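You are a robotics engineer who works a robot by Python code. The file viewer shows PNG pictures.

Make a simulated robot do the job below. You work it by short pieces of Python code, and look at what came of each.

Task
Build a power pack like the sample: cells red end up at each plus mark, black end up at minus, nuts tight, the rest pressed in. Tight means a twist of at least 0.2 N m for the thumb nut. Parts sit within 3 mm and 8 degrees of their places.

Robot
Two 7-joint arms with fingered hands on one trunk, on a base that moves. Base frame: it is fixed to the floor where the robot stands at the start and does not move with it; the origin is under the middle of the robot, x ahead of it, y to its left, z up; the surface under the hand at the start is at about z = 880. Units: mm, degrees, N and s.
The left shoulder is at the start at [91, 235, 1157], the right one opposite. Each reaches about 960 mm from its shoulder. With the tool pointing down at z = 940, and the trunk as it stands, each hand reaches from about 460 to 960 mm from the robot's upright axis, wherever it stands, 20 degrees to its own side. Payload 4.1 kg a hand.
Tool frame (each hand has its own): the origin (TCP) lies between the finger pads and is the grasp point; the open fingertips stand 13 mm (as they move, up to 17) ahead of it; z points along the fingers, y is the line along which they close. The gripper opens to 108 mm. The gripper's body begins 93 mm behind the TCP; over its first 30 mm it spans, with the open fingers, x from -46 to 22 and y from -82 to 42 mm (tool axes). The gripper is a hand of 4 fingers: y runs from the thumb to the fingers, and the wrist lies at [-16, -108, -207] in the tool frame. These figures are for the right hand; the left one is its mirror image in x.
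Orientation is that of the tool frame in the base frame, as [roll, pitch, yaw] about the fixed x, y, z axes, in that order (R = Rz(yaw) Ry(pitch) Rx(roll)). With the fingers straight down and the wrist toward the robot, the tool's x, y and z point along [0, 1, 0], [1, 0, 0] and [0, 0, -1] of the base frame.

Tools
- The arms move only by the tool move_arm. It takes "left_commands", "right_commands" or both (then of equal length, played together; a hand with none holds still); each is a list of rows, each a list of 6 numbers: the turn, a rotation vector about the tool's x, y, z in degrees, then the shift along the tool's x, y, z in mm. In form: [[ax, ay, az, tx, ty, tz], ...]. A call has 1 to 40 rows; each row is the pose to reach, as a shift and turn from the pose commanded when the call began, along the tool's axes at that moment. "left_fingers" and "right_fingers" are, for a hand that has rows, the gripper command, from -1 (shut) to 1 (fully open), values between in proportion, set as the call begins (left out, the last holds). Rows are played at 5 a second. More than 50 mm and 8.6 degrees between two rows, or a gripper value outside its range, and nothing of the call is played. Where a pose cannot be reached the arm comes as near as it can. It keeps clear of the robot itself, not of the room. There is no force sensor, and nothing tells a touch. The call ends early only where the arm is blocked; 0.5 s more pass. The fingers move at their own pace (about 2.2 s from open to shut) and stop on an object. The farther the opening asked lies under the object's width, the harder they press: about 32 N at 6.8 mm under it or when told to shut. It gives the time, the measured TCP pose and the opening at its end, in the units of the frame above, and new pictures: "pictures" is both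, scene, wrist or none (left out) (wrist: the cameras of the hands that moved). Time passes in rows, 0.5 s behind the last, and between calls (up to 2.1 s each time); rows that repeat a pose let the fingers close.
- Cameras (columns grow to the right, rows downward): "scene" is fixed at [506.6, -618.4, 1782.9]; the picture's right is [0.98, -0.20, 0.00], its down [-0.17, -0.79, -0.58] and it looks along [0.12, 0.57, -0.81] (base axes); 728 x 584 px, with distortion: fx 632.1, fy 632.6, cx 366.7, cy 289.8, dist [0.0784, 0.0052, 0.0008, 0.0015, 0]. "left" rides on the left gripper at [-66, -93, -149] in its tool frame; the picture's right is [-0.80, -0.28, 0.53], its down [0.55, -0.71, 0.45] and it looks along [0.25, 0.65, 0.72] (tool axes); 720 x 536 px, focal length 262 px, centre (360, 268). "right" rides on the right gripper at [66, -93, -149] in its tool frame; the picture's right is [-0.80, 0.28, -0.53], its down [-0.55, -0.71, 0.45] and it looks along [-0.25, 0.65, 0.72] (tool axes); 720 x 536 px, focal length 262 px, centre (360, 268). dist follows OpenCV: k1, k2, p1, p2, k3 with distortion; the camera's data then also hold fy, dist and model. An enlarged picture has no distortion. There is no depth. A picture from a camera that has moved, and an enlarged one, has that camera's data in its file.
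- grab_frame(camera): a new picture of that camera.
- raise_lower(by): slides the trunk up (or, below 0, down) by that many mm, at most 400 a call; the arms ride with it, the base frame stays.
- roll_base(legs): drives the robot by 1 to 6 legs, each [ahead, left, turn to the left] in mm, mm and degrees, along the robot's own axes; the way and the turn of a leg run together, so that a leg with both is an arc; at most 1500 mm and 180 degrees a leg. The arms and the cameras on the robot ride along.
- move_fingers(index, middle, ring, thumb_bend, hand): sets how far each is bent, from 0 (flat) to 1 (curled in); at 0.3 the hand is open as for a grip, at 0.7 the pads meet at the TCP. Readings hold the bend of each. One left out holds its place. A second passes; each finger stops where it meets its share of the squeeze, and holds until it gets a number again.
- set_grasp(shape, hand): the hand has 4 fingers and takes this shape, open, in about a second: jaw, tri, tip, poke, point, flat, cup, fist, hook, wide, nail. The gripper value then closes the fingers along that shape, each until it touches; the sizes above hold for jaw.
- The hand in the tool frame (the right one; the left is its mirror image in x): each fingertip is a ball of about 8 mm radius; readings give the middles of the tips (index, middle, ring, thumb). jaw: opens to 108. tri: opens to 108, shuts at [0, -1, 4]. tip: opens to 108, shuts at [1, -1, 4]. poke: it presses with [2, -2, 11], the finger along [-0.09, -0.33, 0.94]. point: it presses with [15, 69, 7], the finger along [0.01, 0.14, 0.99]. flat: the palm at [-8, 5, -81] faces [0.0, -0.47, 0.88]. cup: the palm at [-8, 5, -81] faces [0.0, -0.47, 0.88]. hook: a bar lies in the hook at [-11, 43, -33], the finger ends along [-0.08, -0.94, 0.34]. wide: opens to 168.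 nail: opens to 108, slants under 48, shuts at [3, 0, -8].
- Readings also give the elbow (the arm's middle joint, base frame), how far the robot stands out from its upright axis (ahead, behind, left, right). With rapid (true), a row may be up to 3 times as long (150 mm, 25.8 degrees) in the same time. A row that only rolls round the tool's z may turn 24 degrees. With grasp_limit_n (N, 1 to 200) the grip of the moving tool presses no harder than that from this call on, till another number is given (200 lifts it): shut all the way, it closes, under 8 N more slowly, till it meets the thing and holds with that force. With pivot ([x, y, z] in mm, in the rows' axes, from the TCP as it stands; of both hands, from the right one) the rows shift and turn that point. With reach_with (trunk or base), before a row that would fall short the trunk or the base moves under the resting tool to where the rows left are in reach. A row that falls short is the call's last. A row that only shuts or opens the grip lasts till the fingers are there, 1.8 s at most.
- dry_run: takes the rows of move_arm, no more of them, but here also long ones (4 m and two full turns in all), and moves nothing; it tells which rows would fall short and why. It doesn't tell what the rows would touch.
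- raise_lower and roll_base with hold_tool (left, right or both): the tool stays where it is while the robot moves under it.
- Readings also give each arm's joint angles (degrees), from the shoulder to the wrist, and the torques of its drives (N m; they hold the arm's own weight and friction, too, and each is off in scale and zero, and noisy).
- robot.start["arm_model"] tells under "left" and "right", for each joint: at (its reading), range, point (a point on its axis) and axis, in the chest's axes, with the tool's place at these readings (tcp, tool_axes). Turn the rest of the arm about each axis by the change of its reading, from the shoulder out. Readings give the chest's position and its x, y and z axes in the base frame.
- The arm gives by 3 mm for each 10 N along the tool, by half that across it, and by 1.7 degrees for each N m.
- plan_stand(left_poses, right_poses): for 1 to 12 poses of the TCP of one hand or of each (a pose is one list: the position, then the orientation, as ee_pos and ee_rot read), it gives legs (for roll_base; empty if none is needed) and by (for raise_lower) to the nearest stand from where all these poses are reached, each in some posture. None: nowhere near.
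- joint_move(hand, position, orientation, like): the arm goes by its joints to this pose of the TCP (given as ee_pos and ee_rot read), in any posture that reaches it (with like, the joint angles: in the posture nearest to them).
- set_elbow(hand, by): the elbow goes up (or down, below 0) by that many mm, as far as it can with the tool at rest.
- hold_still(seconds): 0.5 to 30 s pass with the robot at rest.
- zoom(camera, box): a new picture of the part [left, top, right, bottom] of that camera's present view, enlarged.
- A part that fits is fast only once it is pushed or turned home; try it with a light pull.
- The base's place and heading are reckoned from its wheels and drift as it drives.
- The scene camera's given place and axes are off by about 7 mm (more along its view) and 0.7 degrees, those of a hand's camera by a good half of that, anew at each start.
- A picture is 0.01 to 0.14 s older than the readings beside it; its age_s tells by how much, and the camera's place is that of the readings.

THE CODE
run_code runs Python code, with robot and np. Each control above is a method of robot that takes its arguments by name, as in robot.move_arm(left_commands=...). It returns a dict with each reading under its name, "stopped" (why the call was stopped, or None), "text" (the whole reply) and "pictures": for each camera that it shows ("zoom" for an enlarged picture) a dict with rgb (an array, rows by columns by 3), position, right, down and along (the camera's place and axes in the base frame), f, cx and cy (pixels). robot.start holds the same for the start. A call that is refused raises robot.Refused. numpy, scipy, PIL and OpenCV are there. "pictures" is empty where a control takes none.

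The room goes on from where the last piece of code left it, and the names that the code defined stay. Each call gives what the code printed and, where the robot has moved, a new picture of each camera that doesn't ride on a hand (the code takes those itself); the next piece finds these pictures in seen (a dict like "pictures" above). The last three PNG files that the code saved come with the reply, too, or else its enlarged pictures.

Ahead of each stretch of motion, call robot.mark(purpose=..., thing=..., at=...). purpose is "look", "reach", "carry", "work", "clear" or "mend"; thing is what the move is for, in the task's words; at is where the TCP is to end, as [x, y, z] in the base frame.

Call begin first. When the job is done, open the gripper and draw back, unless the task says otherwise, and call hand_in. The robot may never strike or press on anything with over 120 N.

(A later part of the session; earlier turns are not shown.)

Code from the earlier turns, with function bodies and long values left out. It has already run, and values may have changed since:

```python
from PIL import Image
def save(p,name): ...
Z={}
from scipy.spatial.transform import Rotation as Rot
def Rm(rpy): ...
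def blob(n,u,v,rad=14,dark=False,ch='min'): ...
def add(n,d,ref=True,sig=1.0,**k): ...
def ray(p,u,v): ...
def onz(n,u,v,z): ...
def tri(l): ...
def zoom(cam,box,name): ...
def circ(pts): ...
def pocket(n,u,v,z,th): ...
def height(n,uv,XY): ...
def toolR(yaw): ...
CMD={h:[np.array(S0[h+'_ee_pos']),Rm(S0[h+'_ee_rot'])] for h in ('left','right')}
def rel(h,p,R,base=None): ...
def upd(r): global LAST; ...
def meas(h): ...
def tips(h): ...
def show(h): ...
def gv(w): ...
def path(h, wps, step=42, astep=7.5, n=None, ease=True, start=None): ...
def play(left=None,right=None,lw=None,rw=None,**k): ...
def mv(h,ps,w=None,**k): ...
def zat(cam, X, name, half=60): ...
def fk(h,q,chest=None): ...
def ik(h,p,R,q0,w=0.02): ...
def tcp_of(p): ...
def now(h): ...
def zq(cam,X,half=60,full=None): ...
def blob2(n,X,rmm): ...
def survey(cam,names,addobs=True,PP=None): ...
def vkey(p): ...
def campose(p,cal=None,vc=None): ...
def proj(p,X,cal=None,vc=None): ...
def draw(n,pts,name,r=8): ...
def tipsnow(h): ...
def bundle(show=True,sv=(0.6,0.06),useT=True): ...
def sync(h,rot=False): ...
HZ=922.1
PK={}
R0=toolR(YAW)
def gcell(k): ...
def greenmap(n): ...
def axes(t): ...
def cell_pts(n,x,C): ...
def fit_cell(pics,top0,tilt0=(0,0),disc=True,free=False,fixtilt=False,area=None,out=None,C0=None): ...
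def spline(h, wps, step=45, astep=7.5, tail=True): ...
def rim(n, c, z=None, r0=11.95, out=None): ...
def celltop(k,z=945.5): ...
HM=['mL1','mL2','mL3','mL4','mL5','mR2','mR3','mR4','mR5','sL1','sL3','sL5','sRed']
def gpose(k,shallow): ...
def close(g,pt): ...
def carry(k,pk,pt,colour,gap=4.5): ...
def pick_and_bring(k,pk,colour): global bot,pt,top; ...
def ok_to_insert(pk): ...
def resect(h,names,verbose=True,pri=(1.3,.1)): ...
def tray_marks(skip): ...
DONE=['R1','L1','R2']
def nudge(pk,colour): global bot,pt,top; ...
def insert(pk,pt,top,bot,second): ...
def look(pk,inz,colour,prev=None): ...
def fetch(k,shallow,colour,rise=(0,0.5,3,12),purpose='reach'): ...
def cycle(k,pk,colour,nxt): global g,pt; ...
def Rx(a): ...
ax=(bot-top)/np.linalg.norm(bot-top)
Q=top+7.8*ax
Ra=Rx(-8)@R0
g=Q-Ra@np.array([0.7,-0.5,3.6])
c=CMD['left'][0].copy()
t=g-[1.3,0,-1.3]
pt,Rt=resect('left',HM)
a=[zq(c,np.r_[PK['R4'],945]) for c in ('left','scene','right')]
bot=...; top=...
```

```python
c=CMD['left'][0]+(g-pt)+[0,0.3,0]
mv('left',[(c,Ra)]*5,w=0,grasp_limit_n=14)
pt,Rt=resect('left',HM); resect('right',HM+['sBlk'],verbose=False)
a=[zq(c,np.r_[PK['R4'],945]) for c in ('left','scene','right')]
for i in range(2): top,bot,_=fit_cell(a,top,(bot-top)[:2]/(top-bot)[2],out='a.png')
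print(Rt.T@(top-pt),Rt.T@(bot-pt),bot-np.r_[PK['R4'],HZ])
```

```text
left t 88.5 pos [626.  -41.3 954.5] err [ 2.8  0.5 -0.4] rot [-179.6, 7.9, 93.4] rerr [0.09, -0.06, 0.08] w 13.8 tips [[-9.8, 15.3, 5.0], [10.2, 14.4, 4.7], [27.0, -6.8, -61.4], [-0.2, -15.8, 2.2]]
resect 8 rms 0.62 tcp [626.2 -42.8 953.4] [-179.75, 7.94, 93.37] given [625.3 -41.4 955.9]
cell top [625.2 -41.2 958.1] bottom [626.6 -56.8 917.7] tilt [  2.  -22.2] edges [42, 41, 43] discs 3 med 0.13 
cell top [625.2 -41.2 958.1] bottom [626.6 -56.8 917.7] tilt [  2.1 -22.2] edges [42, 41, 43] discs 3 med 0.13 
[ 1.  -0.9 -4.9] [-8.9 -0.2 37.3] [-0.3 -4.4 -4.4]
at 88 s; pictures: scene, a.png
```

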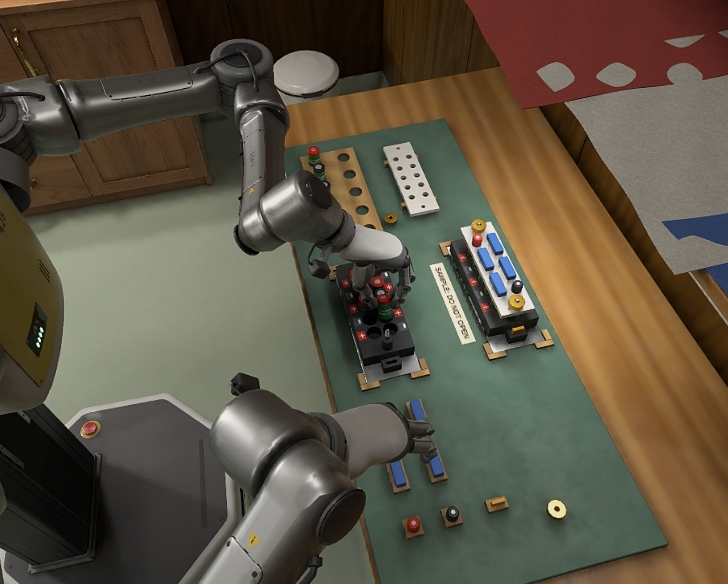

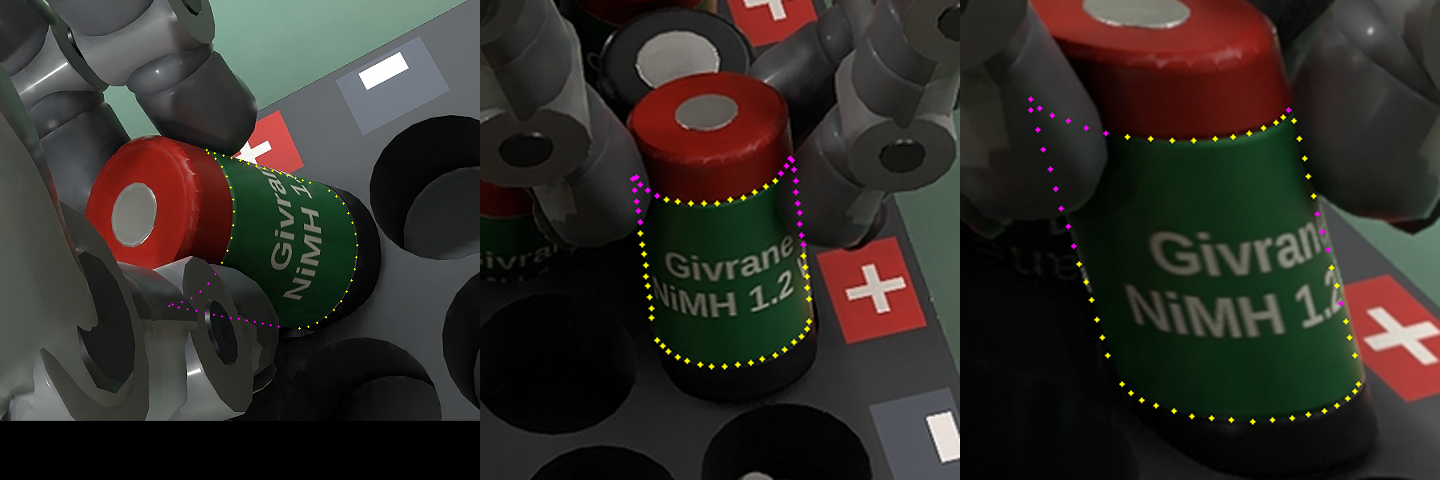

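```python
def rot_between(a,b):
    v=np.cross(a,b); s=np.linalg.norm(v); return Rot.from_rotvec(v/max(s,1e-9)*np.arctan2(s,a@b)).as_matrix()
def lean_rows(pk,steps,d=(0,1),bias=0.4,e=None):
    # foot path for a cell leaning toward d, its side on the rim; steps are (tilt, depth)
    d=np.r_[d,0.]; a0=(bot-top)/np.linalg.norm(bot-top); C=np.r_[PK[pk],HZ]+d*(12.1+bias); out=[]
    e=pt-CMD['left'][0] if e is None else e
    for th,s in steps:
        t=np.radians(th); a=-d*np.sin(t)-np.array([0,0,np.cos(t)]); n=-d*np.cos(t)+np.array([0,0,np.sin(t)])
        F=C+s*a+11.35*n; Q=rot_between(a0,a); out.append((F-Q@(bot-pt)-e,Q@CMD['left'][1]))
    return out
print(pt-CMD['left'][0])
ps=lean_rows('R4',[(19,6.5),(16,5),(13,4.0),(10,4.0),(7,4.5),(3.5,5.5),(1,8)],e=np.array([2.2,-0.6,-1.5]))
ps[0]=(ps[0][0]-[0,1.0,0],ps[0][1])
mv('left',ps)
pt0=pt; pt,Rt=resect('left',HM); resect('right',HM+['sBlk'],verbose=False)
X=pt+Rt@np.array([1,-.9,-4.9]); b=blob2(zq('scene',X),X,7.0); print('top',X,None if b is None else b[1]-X)
ims=[Z[zq(cam,np.r_[PK['R4'],938],40)]['rgb'][:530] for cam in ('left','scene')]; Image.fromarray(np.hstack(ims)).save('b.png')
```

```text
[ 3.  -1.1 -1.5]
left t 90.4 pos [627.5 -50.6 954.7] err [ 1.9 -0.6  0.6] rot [-179.0, -12.0, 93.4] rerr [-0.22, -0.27, 0.08] w 14.9 tips [[-9.5, 14.4, 4.0], [8.5, 15.5, 3.6], [26.8, -5.2, -69.9], [-0.2, -15.8, 2.2]]
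resect 9 rms 0.28 tcp [627.6 -50.4 953.4] [-178.88, -12.17, 93.3] given [627.2 -50.  955.1]
top [626.8 -50.5 958.4] [ 0.2  1.  -0. ]
at 90 s; pictures: scene, b.png
```

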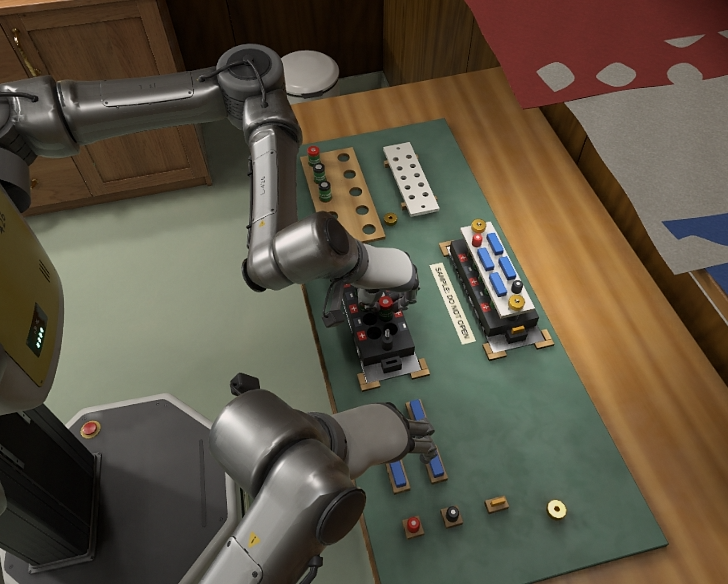

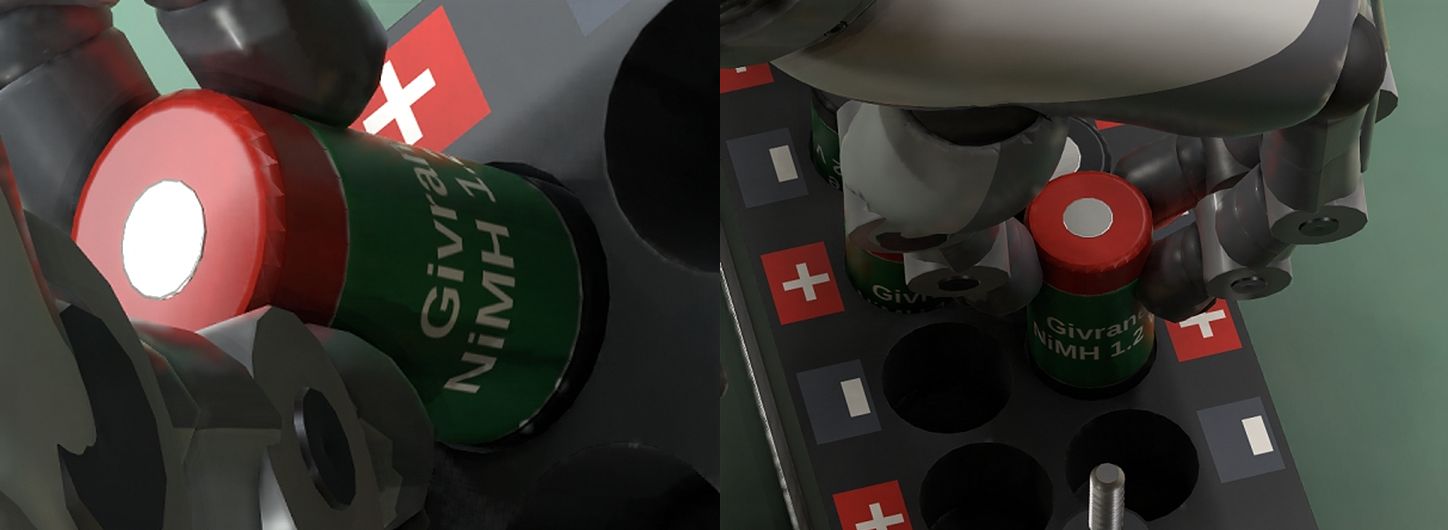

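```python
robot.mark(purpose='carry',thing='cell, red end up',at=[627.6,-52.5,944])
c=CMD['left'][0].copy(); Rc=CMD['left'][1]
mv('left',[(c+[0,-1.2,-1.5],Rc),(c+[0,-2,-5],Rc),(c+[0,-2.2,-9],Rc)])
pt,Rt=resect('left',HM); X=pt+Rt@np.array([1,-.9,-4.9]); b=blob2(zq('scene',X),X,7.0); print('top',X,None if b is None else b[1]-X)
assert b is not None and np.linalg.norm(b[1]-X)<2.5
DONE.append('R4')
g,pt=fetch('L3',True,'black'); print([(q,round(float(celltop(q)[0][2]),1)) for q in DONE])
save(Z[zq('scene',np.r_[PK['L3'],940])],'a.png')
```

```text
left t 91.5 pos [627.4 -51.7 946.8] err [1.8 0.5 1.7] rot [-178.9, -12.1, 93.4] rerr [-0.12, -0.16, 0.1] w 14.7 tips [[-9.5, 14.4, 4.0], [10.6, 15.6, 3.2], [26.8, -5.2, -69.9], [-0.2, -15.8, 2.2]]
resect 7 rms 0.25 tcp [627.9 -52.1 944.6] [-178.81, -12.23, 93.29] given [627.1 -53.2 944.6]
top [627.1 -52.2 949.6] [-0.1  0.7 -0. ]
left t 96.4 pos [575.  251.7 934.9] err [1.3 0.3 1. ] rot [179.9, -0.1, 93.4] rerr [0.11, -0.09, 0.1] w 34.0 tips [[-10.2, 25.3, 3.2], [9.3, 25.2, 5.5], [26.5, -7.9, -60.3], [2.2, -25.5, 2.6]]
resect 4 rms 0.18 tcp [573.9 252.9 933.8] [-179.97, -0.21, 93.34] given [574.8 251.6 933.7]
cell seen (array([-0.1, -0.1, -0. ]), 115) grasp error [-0.3  0.6 -0. ]
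[('R1', 945.4), ('L1', 945.5), ('R2', 945.8), ('L2', 945.6), ('R3', 944.1), ('L3', 945.3), ('R4', 945.5)]
at 96 s; pictures: scene, a.png
```

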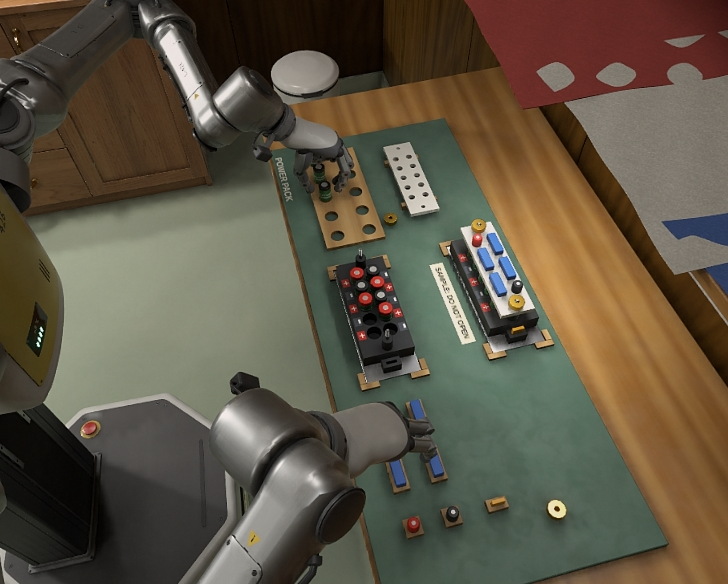

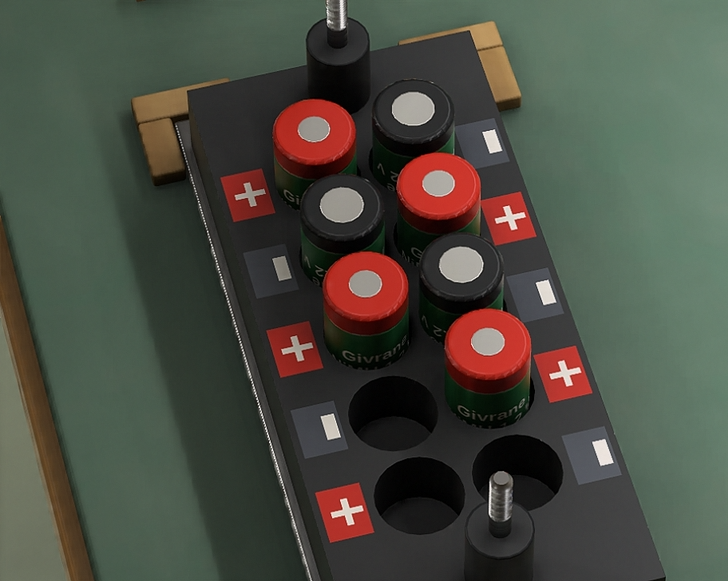

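```python
OFFH=np.array([1.3,-0.3,-1.6])
def to_rim(pk,colour,gap=0.7):
    global pt,top,bot
    off=bot[:2]-PK[pk]; e=pt-CMD['left'][0]; inz=pt[2]-bot[2]; prev=R0.T@(top-pt)
    c=CMD['left'][0]-np.r_[off,0]+np.r_[0.3*(e[0]-1.2),0.6*e[1],0]; D=max(bot[2]-HZ-gap,0.3)
    mv('left',[(c-[0,0,D*.5],R0),(c-[0,0,D],R0)]); pt,top,bot=look(pk,inz,colour,prev=prev)
pick_and_bring('L3','L4','black')
if np.linalg.norm(bot[:2]-PK['L4'])<4 and 1<bot[2]-HZ<8: to_rim('L4','black')
```

```text
left t 98.5 pos [574.9 251.9 934.9] err [0.9 1.  1. ] rot [179.9, -0.1, 93.4] rerr [0.11, -0.09, 0.1] w 14.7 tips [[-10.2, 13.9, 3.8], [9.1, 15.5, 5.1], [27.2, -7.2, -68.2], [-0.9, -16.1, 3.0]]
grip [-0.2  0.7  0.2]
left t 101.8 pos [599.6 -54.8 968.7] err [ 0.1 -0.2 -0.7] rot [179.9, -0.2, 93.4] rerr [0.21, -0.09, 0.1] w 15.3 tips [[-9.7, 14.2, 3.4], [10.3, 14.2, 3.8], [27.0, -3.7, -70.9], [-0.9, -16.1, 3.0]]
resect 8 rms 0.24 tcp [600.1 -55.1 967.1] [179.98, -0.26, 93.34] given [599.3 -54.3 968.4]
arm offset [ 0.6 -0.6 -2.3]
cell top [599.  -55.8 970.1] bottom [599.8 -54.5 926.8] tilt [1.1 1.8] edges [35, 37, 35] discs 3 med 0.12 
cell top [599.  -55.8 970.1] bottom [599.8 -54.5 926.8] tilt [1.1 1.8] edges [35, 37, 35] discs 3 med 0.12 
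in tool [-0.6 -1.1 -3. ] [ 0.5 -0.2 40.3] off [-0.2 -0.4  4.7]
left t 102.7 pos [601.1 -55.  963.1] err [ 1.6 -0.5 -2.3] rot [179.9, -0.2, 93.4] rerr [0.21, -0.09, 0.1] w 14.4 tips [[-9.7, 14.2, 3.4], [10.3, 14.2, 3.8], [27.0, -3.7, -70.9], [-0.9, -16.1, 3.0]]
resect 8 rms 0.22 tcp [600.4 -54.8 962.2] [179.99, -0.25, 93.35] given [599.9 -54.  963.8]
arm offset [ 0.9 -0.3 -3.1]
cell top [599.2 -55.4 965. ] bottom [600.4 -54.  921.8] tilt [1.5 1.8] edges [33, 37, 35] discs 3 med 0.12 
cell top [599.2 -55.4 965. ] bottom [600.4 -54.  921.8] tilt [1.5 1.8] edges [33, 37, 35] discs 3 med 0.12 
in tool [-0.5 -1.2 -2.8] [ 0.6 -0.  40.5] off [ 0.4  0.1 -0.3]
at 103 s; pictures: scene, a.png
```

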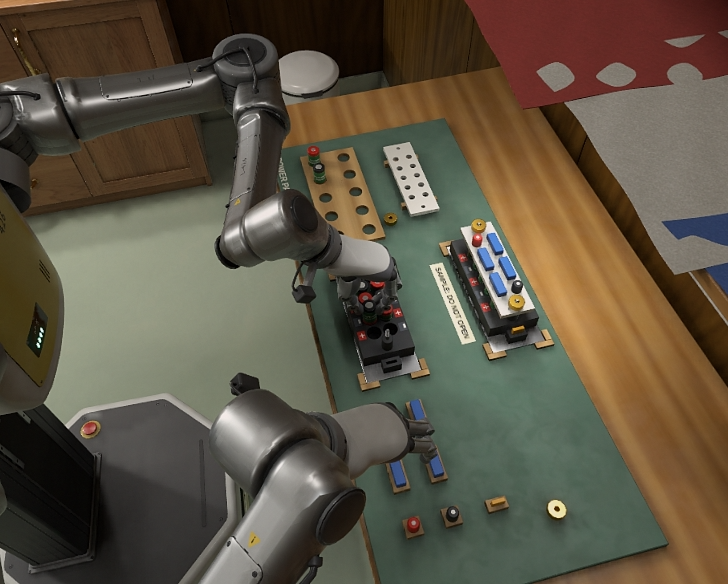

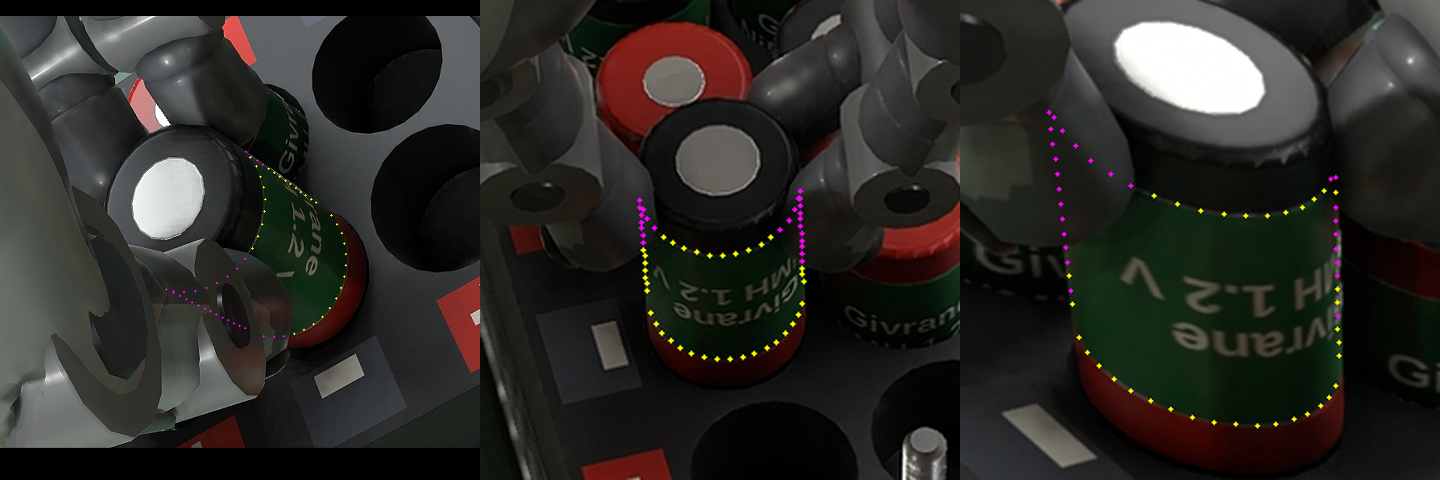

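```python
def go_in(pk,D,colour):
    global pt,top,bot
    off=bot[:2]-PK[pk]; c=CMD['left'][0]-np.r_[0.8*off,0]; Rc=CMD['left'][1]
    ds=[0.6,2.2]
    while ds[-1]<D-5: ds.append(ds[-1]+min(4+len(ds)-2,6))
    ds.append(D); tl=(top-bot)/(top-bot)[2]*[1,1,0]
    mv('left',[(c-[0,0,d]-0.5*d*tl,Rc) for d in ds])
    p2,Rt=resect('left',HM); print('moved',p2-pt,'wanted',np.r_[-off,-D])
    ims=[Z[zq(cam,np.r_[PK[pk],938],40)]['rgb'][:530] for cam in ('left','scene')]; Image.fromarray(np.hstack(ims)).save('b.png')
    X=p2+(top-pt); b=blob2(zq('scene',X),X,7.0); print('top against plan',None if b is None else b[1]-X)
    assert b is not None and np.linalg.norm(b[1]-X)<2.0 and abs(p2[2]-pt[2]+D)<2.6
    top=top+p2-pt; bot=bot+p2-pt; pt=p2
go_in('L4',7.6,'black'); DONE.append('L4')
g,pt=fetch('L2',False,'black',rise=(0.7,1.5,2.5,9)); print([(q,round(float(celltop(q)[0][2]),1)) for q in DONE])
```

```text
left t 104.0 pos [601.7 -54.3 957. ] err [ 2.4  0.1 -0.8] rot [179.9, -0.2, 93.4] rerr [0.21, -0.09, 0.1] w 15.6 tips [[-10.9, 14.4, 4.3], [9.7, 15.0, 4.6], [27.0, -3.7, -70.9], [-0.9, -16.1, 3.0]]
resect 8 rms 0.24 tcp [601.  -54.4 956.2] [-180.0, -0.32, 93.36] given [601.6 -53.5 958.1]
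moved [ 0.6  0.4 -6. ] wanted [-0.4 -0.1 -7.6]
top against plan [ 0.1 -0.1  0. ]
left t 108.8 pos [572.7 303.6 929.7] err [ 2.1  2.2 -1.7] rot [179.9, -0.1, 93.4] rerr [0.11, -0.09, 0.1] w 35.4 tips [[-9.7, 25.2, 4.6], [9.1, 25.2, 4.2], [27.4, -8.0, -60.1], [2.9, -26.1, 3.3]]
resect 1 rms 0.04 tcp [571.6 303.6 929.4] [-179.88, -0.24, 93.36] given [571.7 302.6 928.9]
cell seen (array([-0.1, -0. ,  0. ]), 114) grasp error [ 0.5  1.3 -1.9]
[('R1', 945.4), ('L1', 945.4), ('R2', 945.8), ('L2', 945.6), ('R3', 944.1), ('L3', 945.3), ('R4', 945.5), ('L4', 944.8)]
at 109 s; pictures: scene, b.png
```

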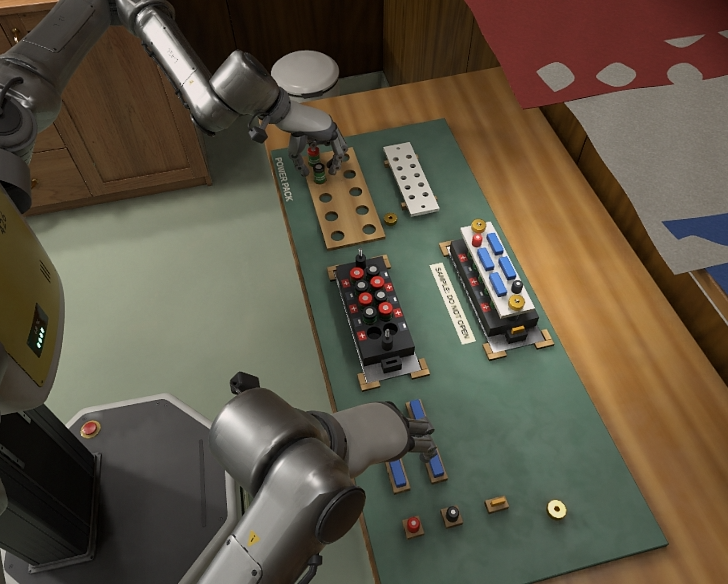

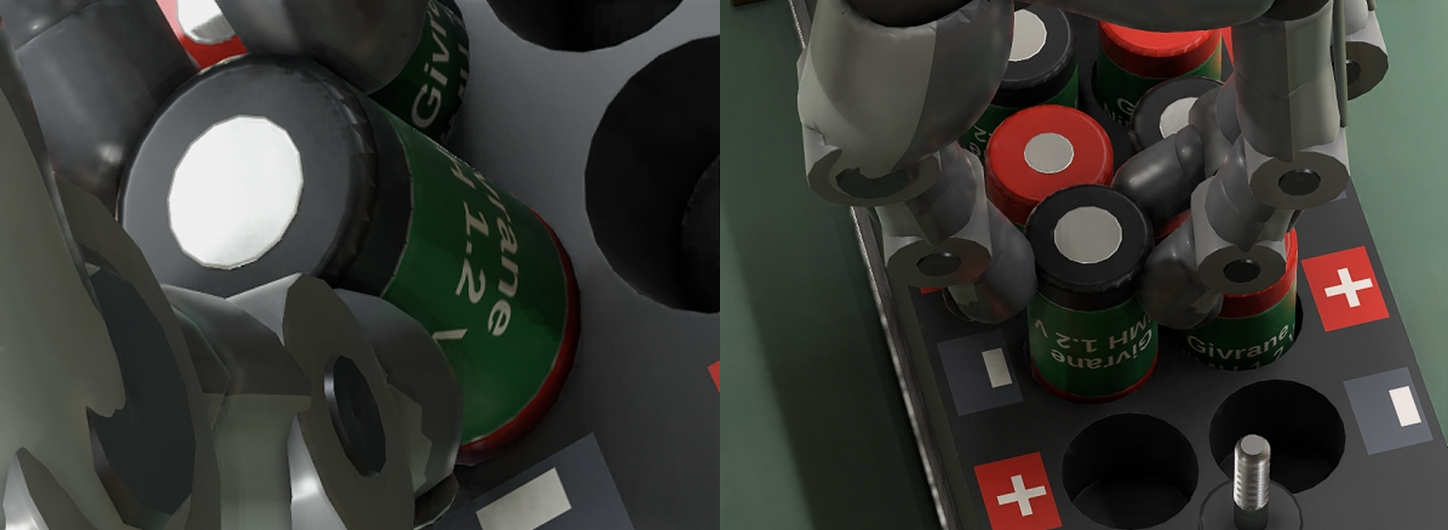

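```python
pick_and_bring('L2','R5','black')
if np.linalg.norm(bot[:2]-PK['R5'])<4 and 1<bot[2]-HZ<8: to_rim('R5','black',gap=0.6)
```

```text
left t 110.3 pos [574.2 301.  932.6] err [ 4.1  0.6 -0.3] rot [179.9, -0.1, 93.4] rerr [0.11, -0.09, 0.1] w 17.0 tips [[-10.4, 13.3, 4.4], [9.6, 16.6, 3.6], [27.4, -8.0, -60.1], [0.9, -17.5, 2.9]]
grip [ 1.5 -0.8  1.6]
left t 114.0 pos [629.1 -79.1 968.3] err [1.  0.8 0.2] rot [179.9, -0.2, 93.4] rerr [0.21, -0.09, 0.1] w 15.4 tips [[-10.3, 12.2, 4.2], [9.8, 15.1, 4.0], [27.2, -4.1, -70.2], [0.5, -17.1, 2.9]]
resect 6 rms 0.17 tcp [628.3 -79.6 966.8] [180.0, -0.23, 93.38] given [628.6 -79.  968.1]
arm offset [ 0.2  0.3 -1.3]
cell top [626.9 -78.4 970.9] bottom [627.6 -78.9 927.6] tilt [ 0.8 -0.7] edges [29, 27, 33] discs 2 med 0.11 
cell top [626.9 -78.4 971. ] bottom [627.5 -79.  927.7] tilt [ 0.8 -0.8] edges [28, 27, 33] discs 2 med 0.1 
in tool [ 1.3 -1.4 -4.1] [ 0.5 -0.8 39.1] off [-1.1  0.5  5.6]
left t 114.9 pos [628.9 -80.2 962.2] err [ 0.  0. -1.] rot [179.9, -0.1, 93.4] rerr [0.11, -0.09, 0.1] w 15.6 tips [[-10.0, 12.7, 4.1], [9.8, 15.1, 4.0], [27.2, -4.1, -70.2], [0.5, -17.1, 2.9]]
resect 6 rms 0.16 tcp [629.7 -80.5 961.3] [179.95, -0.28, 93.36] given [629.6 -79.  962.7]
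arm offset [ 0.8 -0.3 -1.9]
cell top [628.5 -79.4 965.5] bottom [628.4 -79.2 922.2] tilt [-0.1  0.2] edges [25, 24, 24] discs 2 med 0.1 
cell top [628.5 -79.4 965.5] bottom [628.4 -79.2 922.2] tilt [-0.1  0.2] edges [25, 24, 24] discs 2 med 0.1 
in tool [ 1.2 -1.2 -4.2] [ 1.2 -1.3 39.1] off [-0.2  0.2  0.1]
at 115 s; pictures: scene, a.png
```

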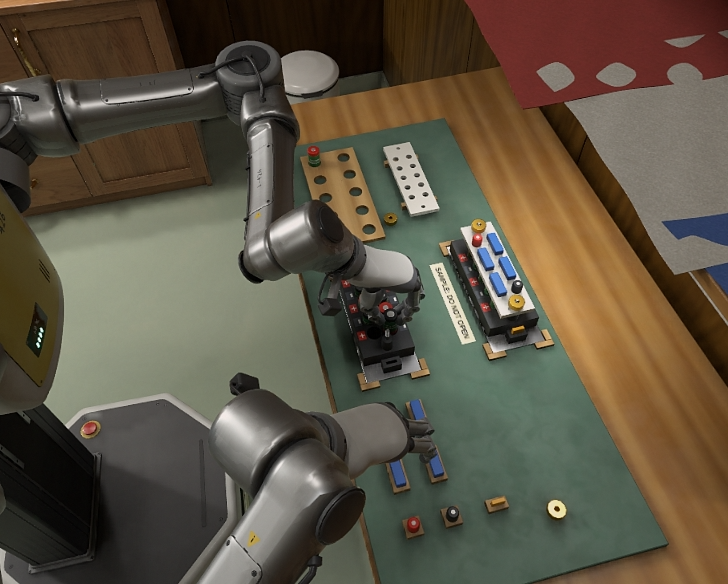

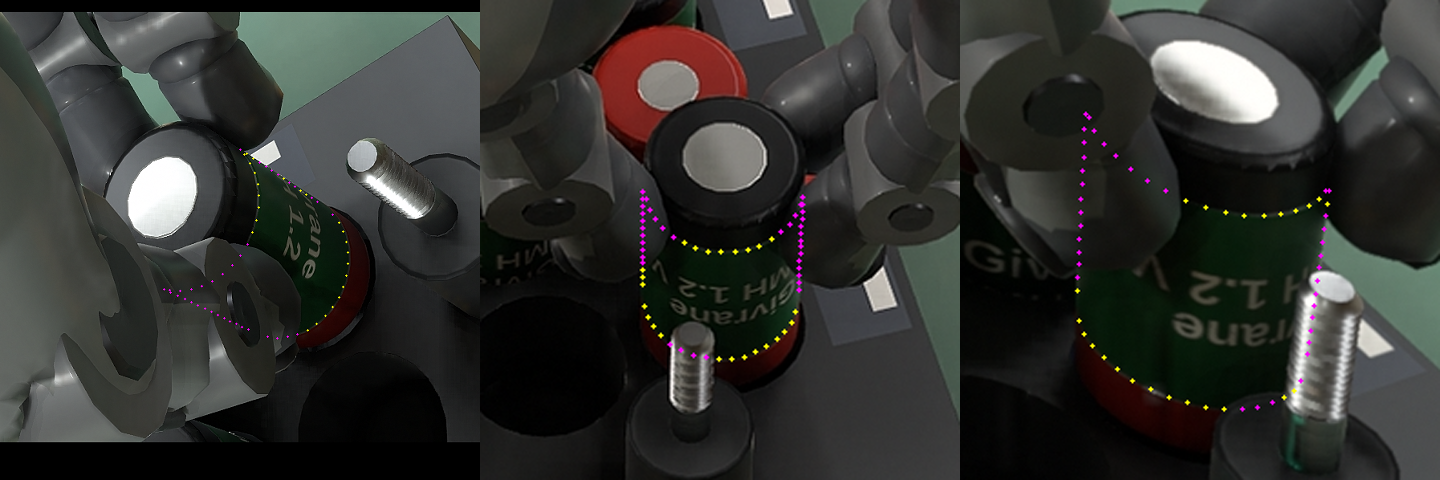

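```python
SB=[zq(c,[616.7,-108.7,960],30) for c in ('left','scene','right')]
Image.fromarray(np.hstack([Z[n]['rgb'][:530] for n in SB])).save('c.png')
go_in('R5',18.5,'black'); DONE.append('R5')
g,pt=fetch('L1',True,'red'); print([(q,round(float(celltop(q)[0][2]),1)) for q in DONE])
```

```text
left t 116.6 pos [629.6 -81.  949.2] err [ 0.6 -0.6  4.5] rot [179.8, -0.1, 93.4] rerr [0.11, -0.19, 0.1] w 14.9 tips [[-8.5, 7.8, 3.1], [9.2, 16.0, 4.0], [27.2, -4.1, -70.2], [-0.7, -15.0, 2.5]]
Traceback (most recent call last):
  File "code53", line 4, in <module>
    go_in('R5',18.5,'black'); DONE.append('R5')
    ~~~~~^^^^^^^^^^^^^^^^^^^
  File "code51", line 9, in go_in
    p2,Rt=resect('left',HM); print('moved',p2-pt,'wanted',np.r_[-off,-D])
          ~~~~~~^^^^^^^^^^^
  File "code35", line 19, in resect
    for m in pics: assert vkey(Z[m])==k
                          ^^^^^^^^^^^^^
AssertionError
at 117 s; pictures: scene
```

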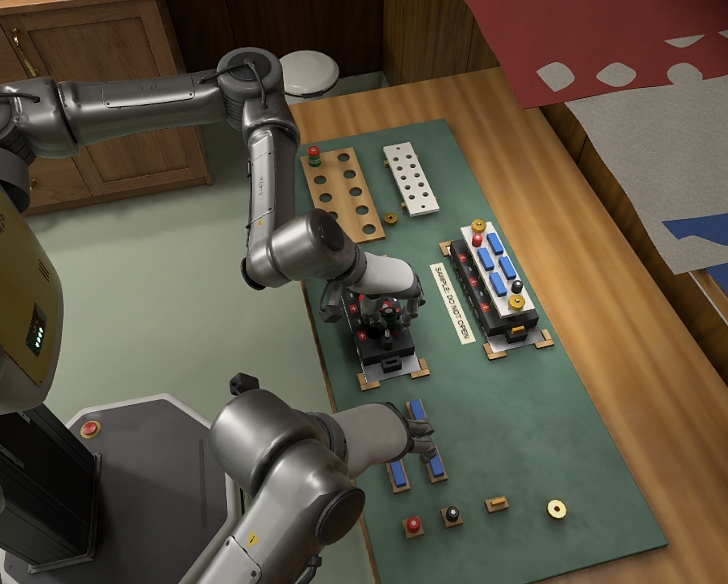

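```python
pt,Rt=resect('left',HM); resect('right',HM+['sBlk'],verbose=False)
a=[zq(c,np.r_[PK['R5'],945]) for c in ('left','scene','right')]
save(Z[a[1]],'b.png')
Image.fromarray(np.hstack([Z[n]['rgb'][:530] for n in SB])).save('c.png')
top=np.array([627.,-71,960]); bot=top+[0,-12,-42]
for i in range(3): top,bot,_=fit_cell(a,top,(bot-top)[:2]/(top-bot)[2],out='a.png')
print(Rt.T@(top-pt),Rt.T@(bot-pt),bot-np.r_[PK['R5'],HZ])
```

```text
resect 6 rms 0.14 tcp [630.6 -80.8 946. ] [179.93, -0.19, 93.39] given [630.  -80.1 947.8]
cell top [628.2 -68.  959.2] bottom [628.7 -84.2 919.1] tilt [  0.7 -23. ] edges [23, 31, 20] discs 2 med 0.14 
cell top [628.4 -67.9 959. ] bottom [629.2 -84.3 919. ] tilt [  1.2 -23.6] edges [21, 34, 16] discs 2 med 0.09 
cell top [628.4 -67.9 959. ] bottom [629.2 -84.4 919. ] tilt [  1.1 -23.7] edges [22, 32, 16] discs 2 med 0.12 
[ 13.1  -1.4 -13. ] [-3.6 -1.6 27. ] [ 0.6 -4.9 -3.1]
at 117 s; pictures: b.png, a.png
```

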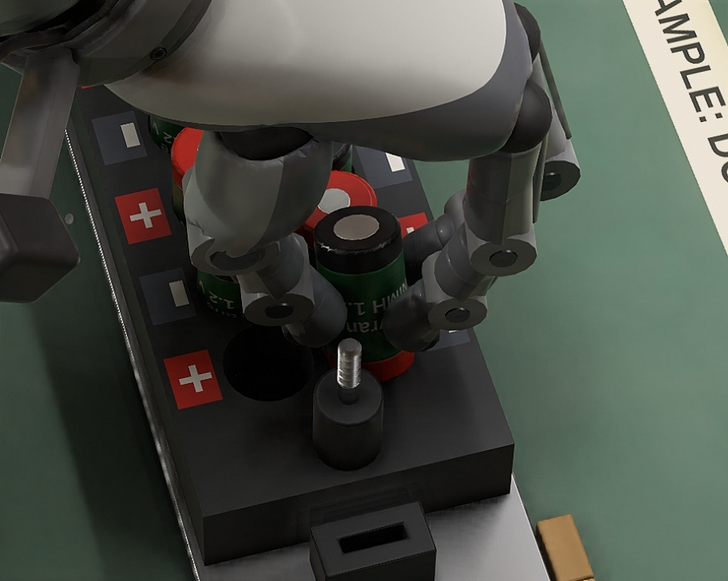

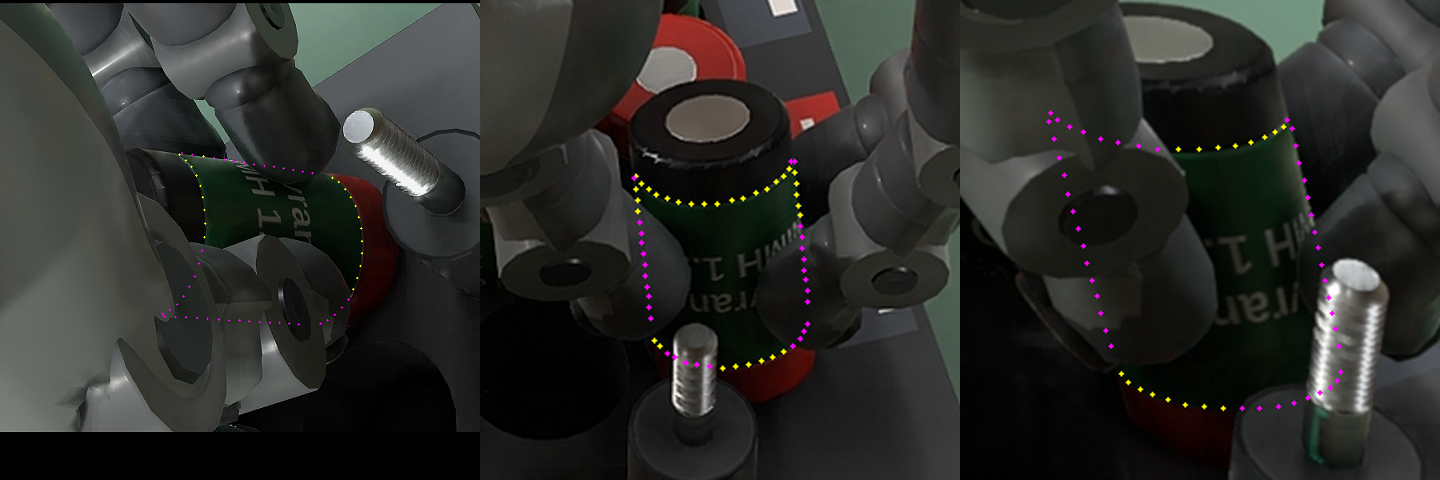

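```python
ax=(bot-top)/np.linalg.norm(bot-top); Q=top+7.8*ax; Ra=Rx(-9)@R0
g=Q-Ra@np.array([0.0,-0.8,3.6]); print(g)
robot.mark(purpose='mend',thing='cell, black end up',at=g.tolist())
c=CMD['left'][0].copy(); t=g-[2.0,-1.0,-1.0]
mv('left',[(c+[0,0,3],R0),(c+[0,0.5,4],R0),(c+[0,1.5,4.5],R0),((c+t)/2+[0,0,2],Rx(-4)@R0),(t,Ra)],w=32)
def see(pk):
    global pt,Rt,top,bot
    pt,Rt=resect('left',HM); resect('right',HM+['sBlk'],verbose=False)
    a=[zq(c,np.r_[PK[pk],945]) for c in ('left','scene','right')]
    for i in range(2): top,bot,_=fit_cell(a,top,(bot-top)[:2]/(top-bot)[2],out='a.png')
    print('in tool',Rt.T@(top-pt),Rt.T@(bot-pt),'off',bot-np.r_[PK[pk],HZ],'arm',pt-CMD['left'][0])
see('R5')
ax=(bot-top)/np.linalg.norm(bot-top); g=top+7.8*ax-Ra@np.array([0.0,-0.8,3.6]); print(g-pt)
```

```text
[629.3 -70.2 955.3]
left t 118.2 pos [629.2 -69.3 956.8] err [ 1.9 -0.1  0.5] rot [-179.7, 8.9, 93.5] rerr [0.1, -0.21, 0.19] w 33.3 tips [[-9.0, 23.1, 4.2], [10.0, 24.5, 3.9], [26.6, -7.9, -60.9], [1.3, -24.9, 3.0]]
resect 7 rms 1.75 tcp [628.9 -69.6 955.7] [-179.6, 8.93, 93.4] given [628.9 -69.2 958.1]
cell top [628.4 -67.9 959.2] bottom [629.5 -83.7 918.9] tilt [  1.7 -22.5] edges [48, 52, 36] discs 3 med 0.1 
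cell top [628.4 -67.9 959.2] bottom [629.5 -83.7 918.9] tilt [  1.7 -22.5] edges [48, 52, 36] discs 3 med 0.11 
in tool [ 1.2 -0.5 -3.7] [-8.2  0.1 38.6] off [ 1.  -4.2 -3.2] arm [ 1.6 -0.4 -0.6]
[ 0.5 -0.5 -0.3]
at 118 s; pictures: scene, a.png
```

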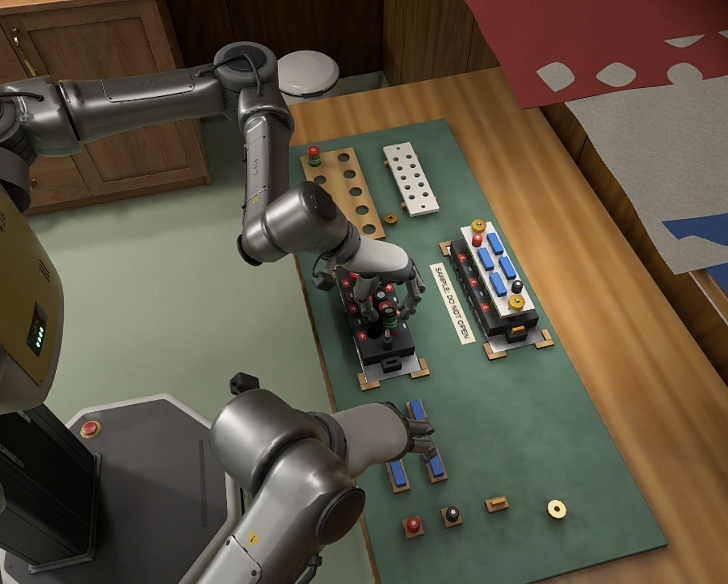

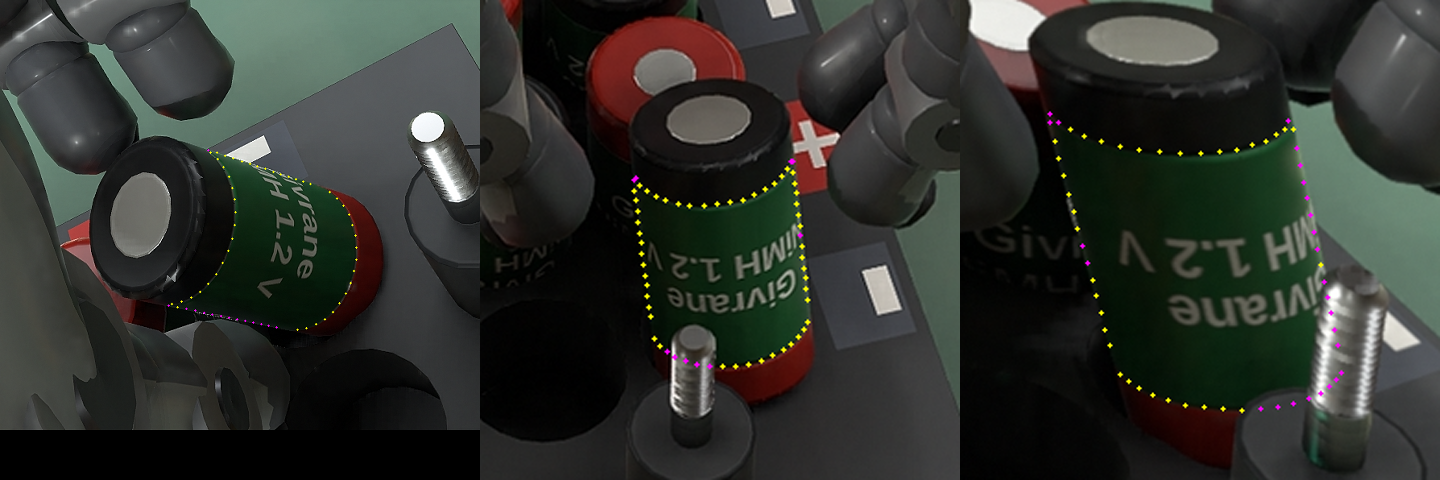

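```python
_=survey('scene',['mL1','mL3','mL4','mL5','mR4','mR5'],addobs=False)
print(rim(zq('scene',np.r_[PK['L5'],HZ]),PK['L5'])[0].round(2).tolist())
c=CMD['left'][0]+(g-pt)
mv('left',[(c,Ra)]*4,w=0,grasp_limit_n=14)
see('R5')
```

```text
scene mL1 d [-0.1 -0.  -0. ] area 27
scene mL3 d [-0.2 -0.1 -0. ] area 27
scene mL4 d [-0.1 -0.1 -0. ] area 29
scene mL5 d [-0.1 -0.1 -0. ] area 28
scene mR4 d [0.2 0.1 0. ] area 25
scene mR5 d [-0.1 -0.  -0. ] area 29
[601.81, -81.33, 12.1]
left t 120.1 pos [629.2 -69.3 956.4] err [1.4 0.4 0.4] rot [-179.6, 8.8, 93.5] rerr [0.19, -0.11, 0.18] w 17.0 tips [[-9.2, 12.6, 4.4], [8.6, 14.4, 3.8], [26.6, -7.9, -67.8], [-0.4, -18.2, 2.7]]
resect 6 rms 0.25 tcp [629.  -70.  955.5] [-179.53, 8.86, 93.44] given [628.9 -69.3 957.6]
cell top [626.3 -68.1 959.4] bottom [628.4 -84.1 919.2] tilt [  3.  -22.8] edges [39, 35, 33] discs 3 med 0.12 
cell top [626.3 -68.1 959.4] bottom [628.4 -84.1 919.2] tilt [  3.  -22.8] edges [39, 35, 33] discs 3 med 0.12 
in tool [ 1.4 -2.6 -4.2] [-8.3 -1.1 38. ] off [-0.2 -4.6 -2.9] arm [ 1.2 -0.3 -0.6]
at 120 s; pictures: scene, a.png
```

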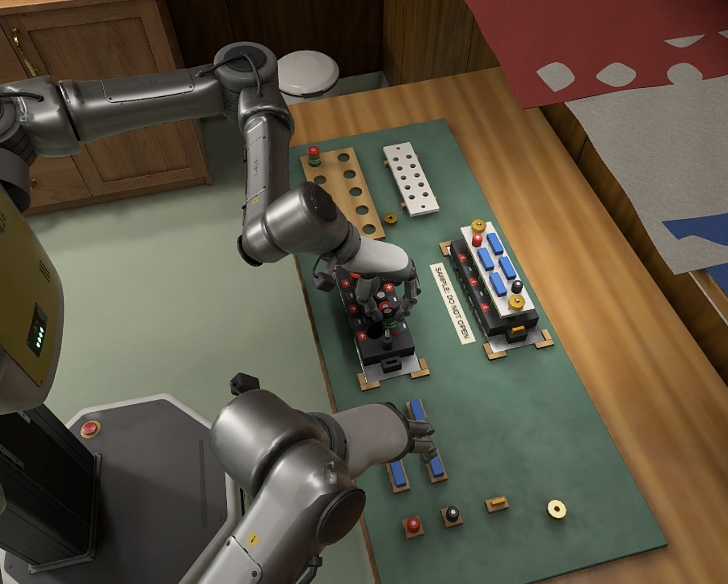

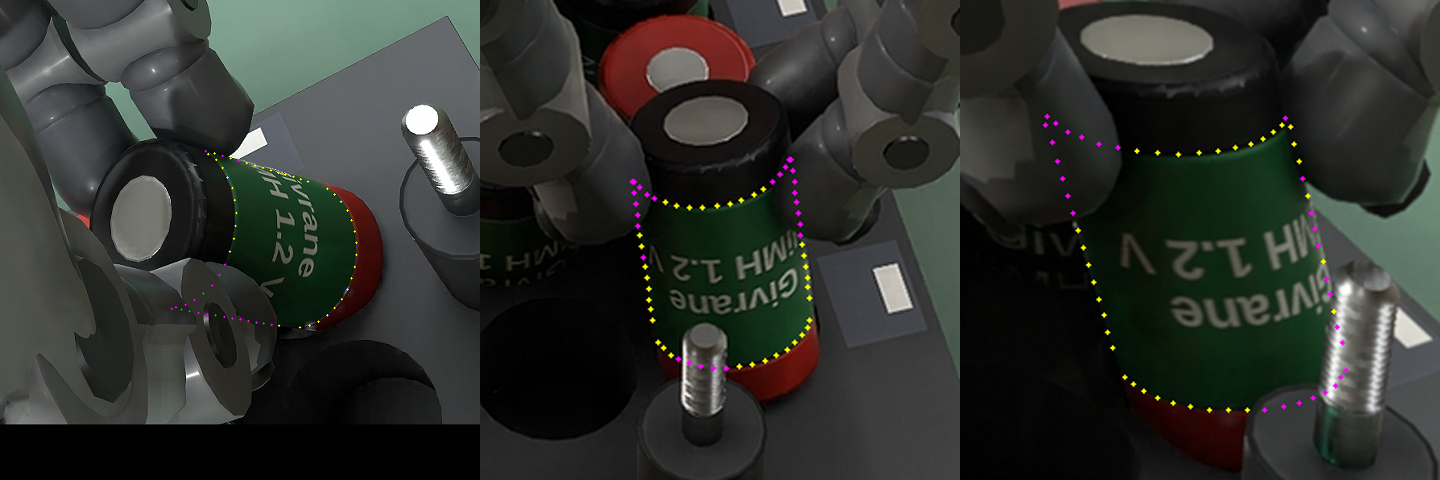

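```python
ps=lean_rows('R5',[(19.5,5.2),(16,3.8),(13,2.9),(10,2.9),(7,3.6),(3.5,4.8),(1,7)],bias=0.2,e=np.array([1.2,-0.3,-1.2]))
ps[0]=(ps[0][0]-[0,1.2,0],ps[0][1])
intool=Rt.T@(top-pt)
mv('left',ps)
pt,Rt=resect('left',HM)
X=pt+Rt@intool; b=blob2(zq('scene',X),X,7.0); print('top',X,None if b is None else b[1]-X)
ims=[Z[zq(cam,np.r_[PK['R5'],938],40)]['rgb'][:530] for cam in ('left','scene')]; Image.fromarray(np.hstack(ims)).save('b.png')
```

```text
left t 122.1 pos [631.4 -77.3 955.2] err [ 1.5  0.6 -0.1] rot [-178.0, -11.9, 93.4] rerr [0.09, -0.15, 0.12] w 16.5 tips [[-8.7, 11.9, 4.0], [8.6, 14.4, 3.8], [27.0, -4.3, -71.0], [-0.6, -18.6, 2.0]]
resect 6 rms 0.24 tcp [631.6 -78.1 954.3] [-177.86, -11.89, 93.28] given [631.  -78.4 955.1]
top [629.1 -77.7 958.8] [0.4 0.1 0. ]
at 122 s; pictures: scene, b.png
```

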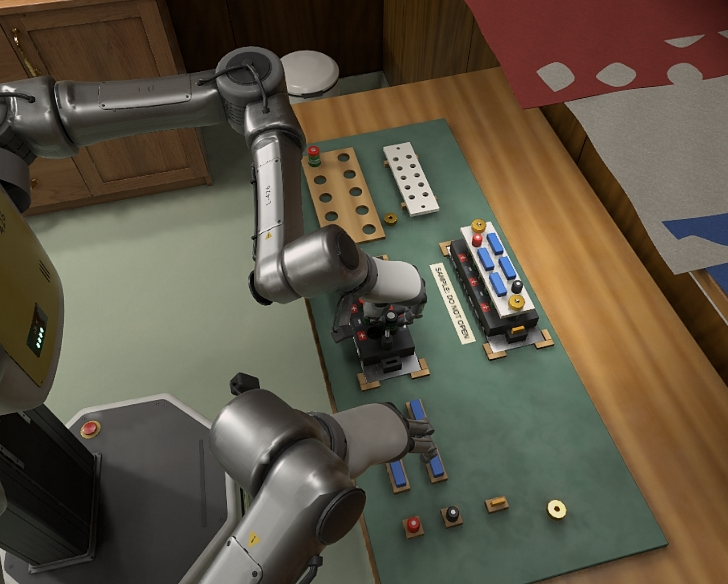

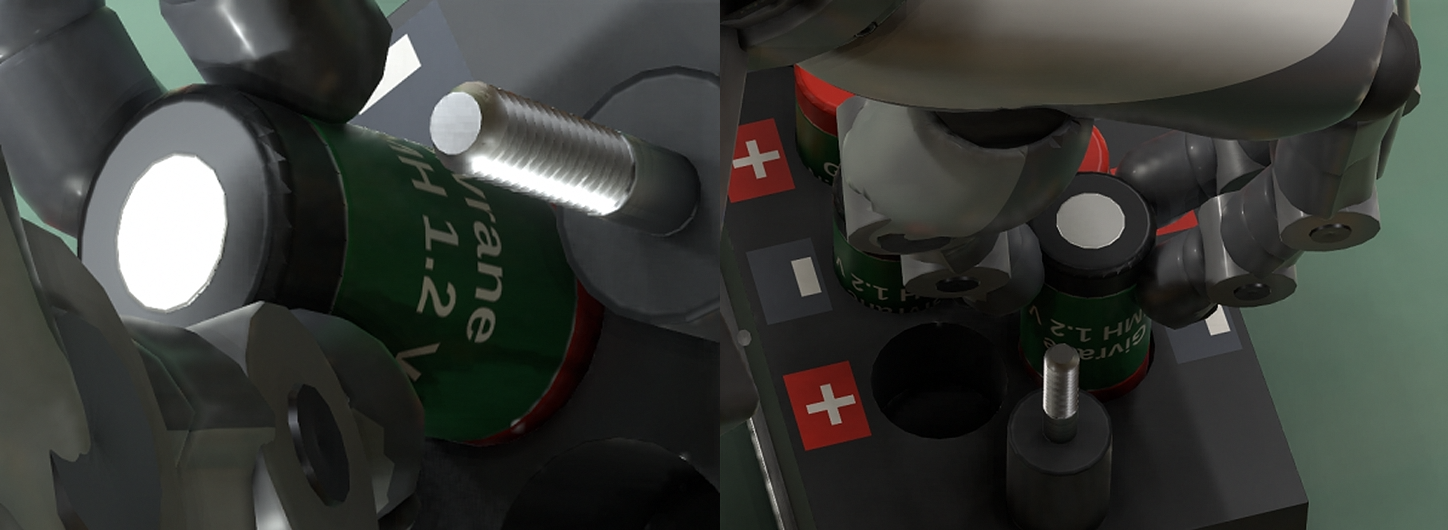

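```python
robot.mark(purpose='carry',thing='cell, black end up',at=[631,-79.6,945])
c=CMD['left'][0].copy(); Rc=CMD['left'][1]
mv('left',[(c+[-0.3,-0.8,-1.5],Rc),(c+[-0.6,-1.5,-5],Rc),(c+[-0.7,-1.6,-9],Rc)])
pt,Rt=resect('left',HM); X=pt+Rt@intool; b=blob2(zq('scene',X),X,7.0); print('top',X,None if b is None else b[1]-X)
assert b is not None and np.linalg.norm(b[1]-X)<2.5 and X[2]<953
DONE.append('R5')
g,pt=fetch('L1',True,'red'); print([(q,round(float(celltop(q)[0][2]),1)) for q in DONE])
save(Z[zq('scene',np.r_[PK['L3'],940])],'a.png')
```

```text
left t 123.2 pos [631.4 -80.  946.2] err [ 2.2 -0.5 -0.1] rot [-178.1, -12.0, 93.5] rerr [0.2, -0.24, 0.2] w 15.6 tips [[-8.7, 11.9, 4.0], [8.6, 14.4, 3.8], [27.0, -4.3, -71.0], [-0.3, -17.6, 1.8]]
resect 6 rms 0.13 tcp [631.3 -80.  944.4] [-177.93, -11.87, 93.33] given [631.  -78.6 945.6]
top [628.8 -79.7 948.9] [ 0.3  0.2 -0. ]
left t 129.1 pos [567.6 352.9 934.6] err [0.2 1.5 0.4] rot [179.9, -0.1, 93.5] rerr [0.11, -0.09, 0.2] w 35.2 tips [[-9.0, 25.2, 4.3], [8.3, 24.5, 4.9], [27.0, -8.2, -60.0], [2.6, -26.2, 2.9]]
resect 1 rms 0.05 tcp [566.9 353.8 932.9] [-179.91, -0.16, 93.52] given [568.3 353.4 933.7]
cell seen (array([-0.2,  0. ,  0. ]), 65) grasp error [-1.   1.5 -1.2]
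[('R1', 945.4), ('L1', 945.4), ('R2', 945.9), ('L2', 945.6), ('R3', 944.1), ('L3', 945.3), ('R4', 943.6), ('L4', 944.9), ('R5', 945.7)]
at 129 s; pictures: scene, a.png
```

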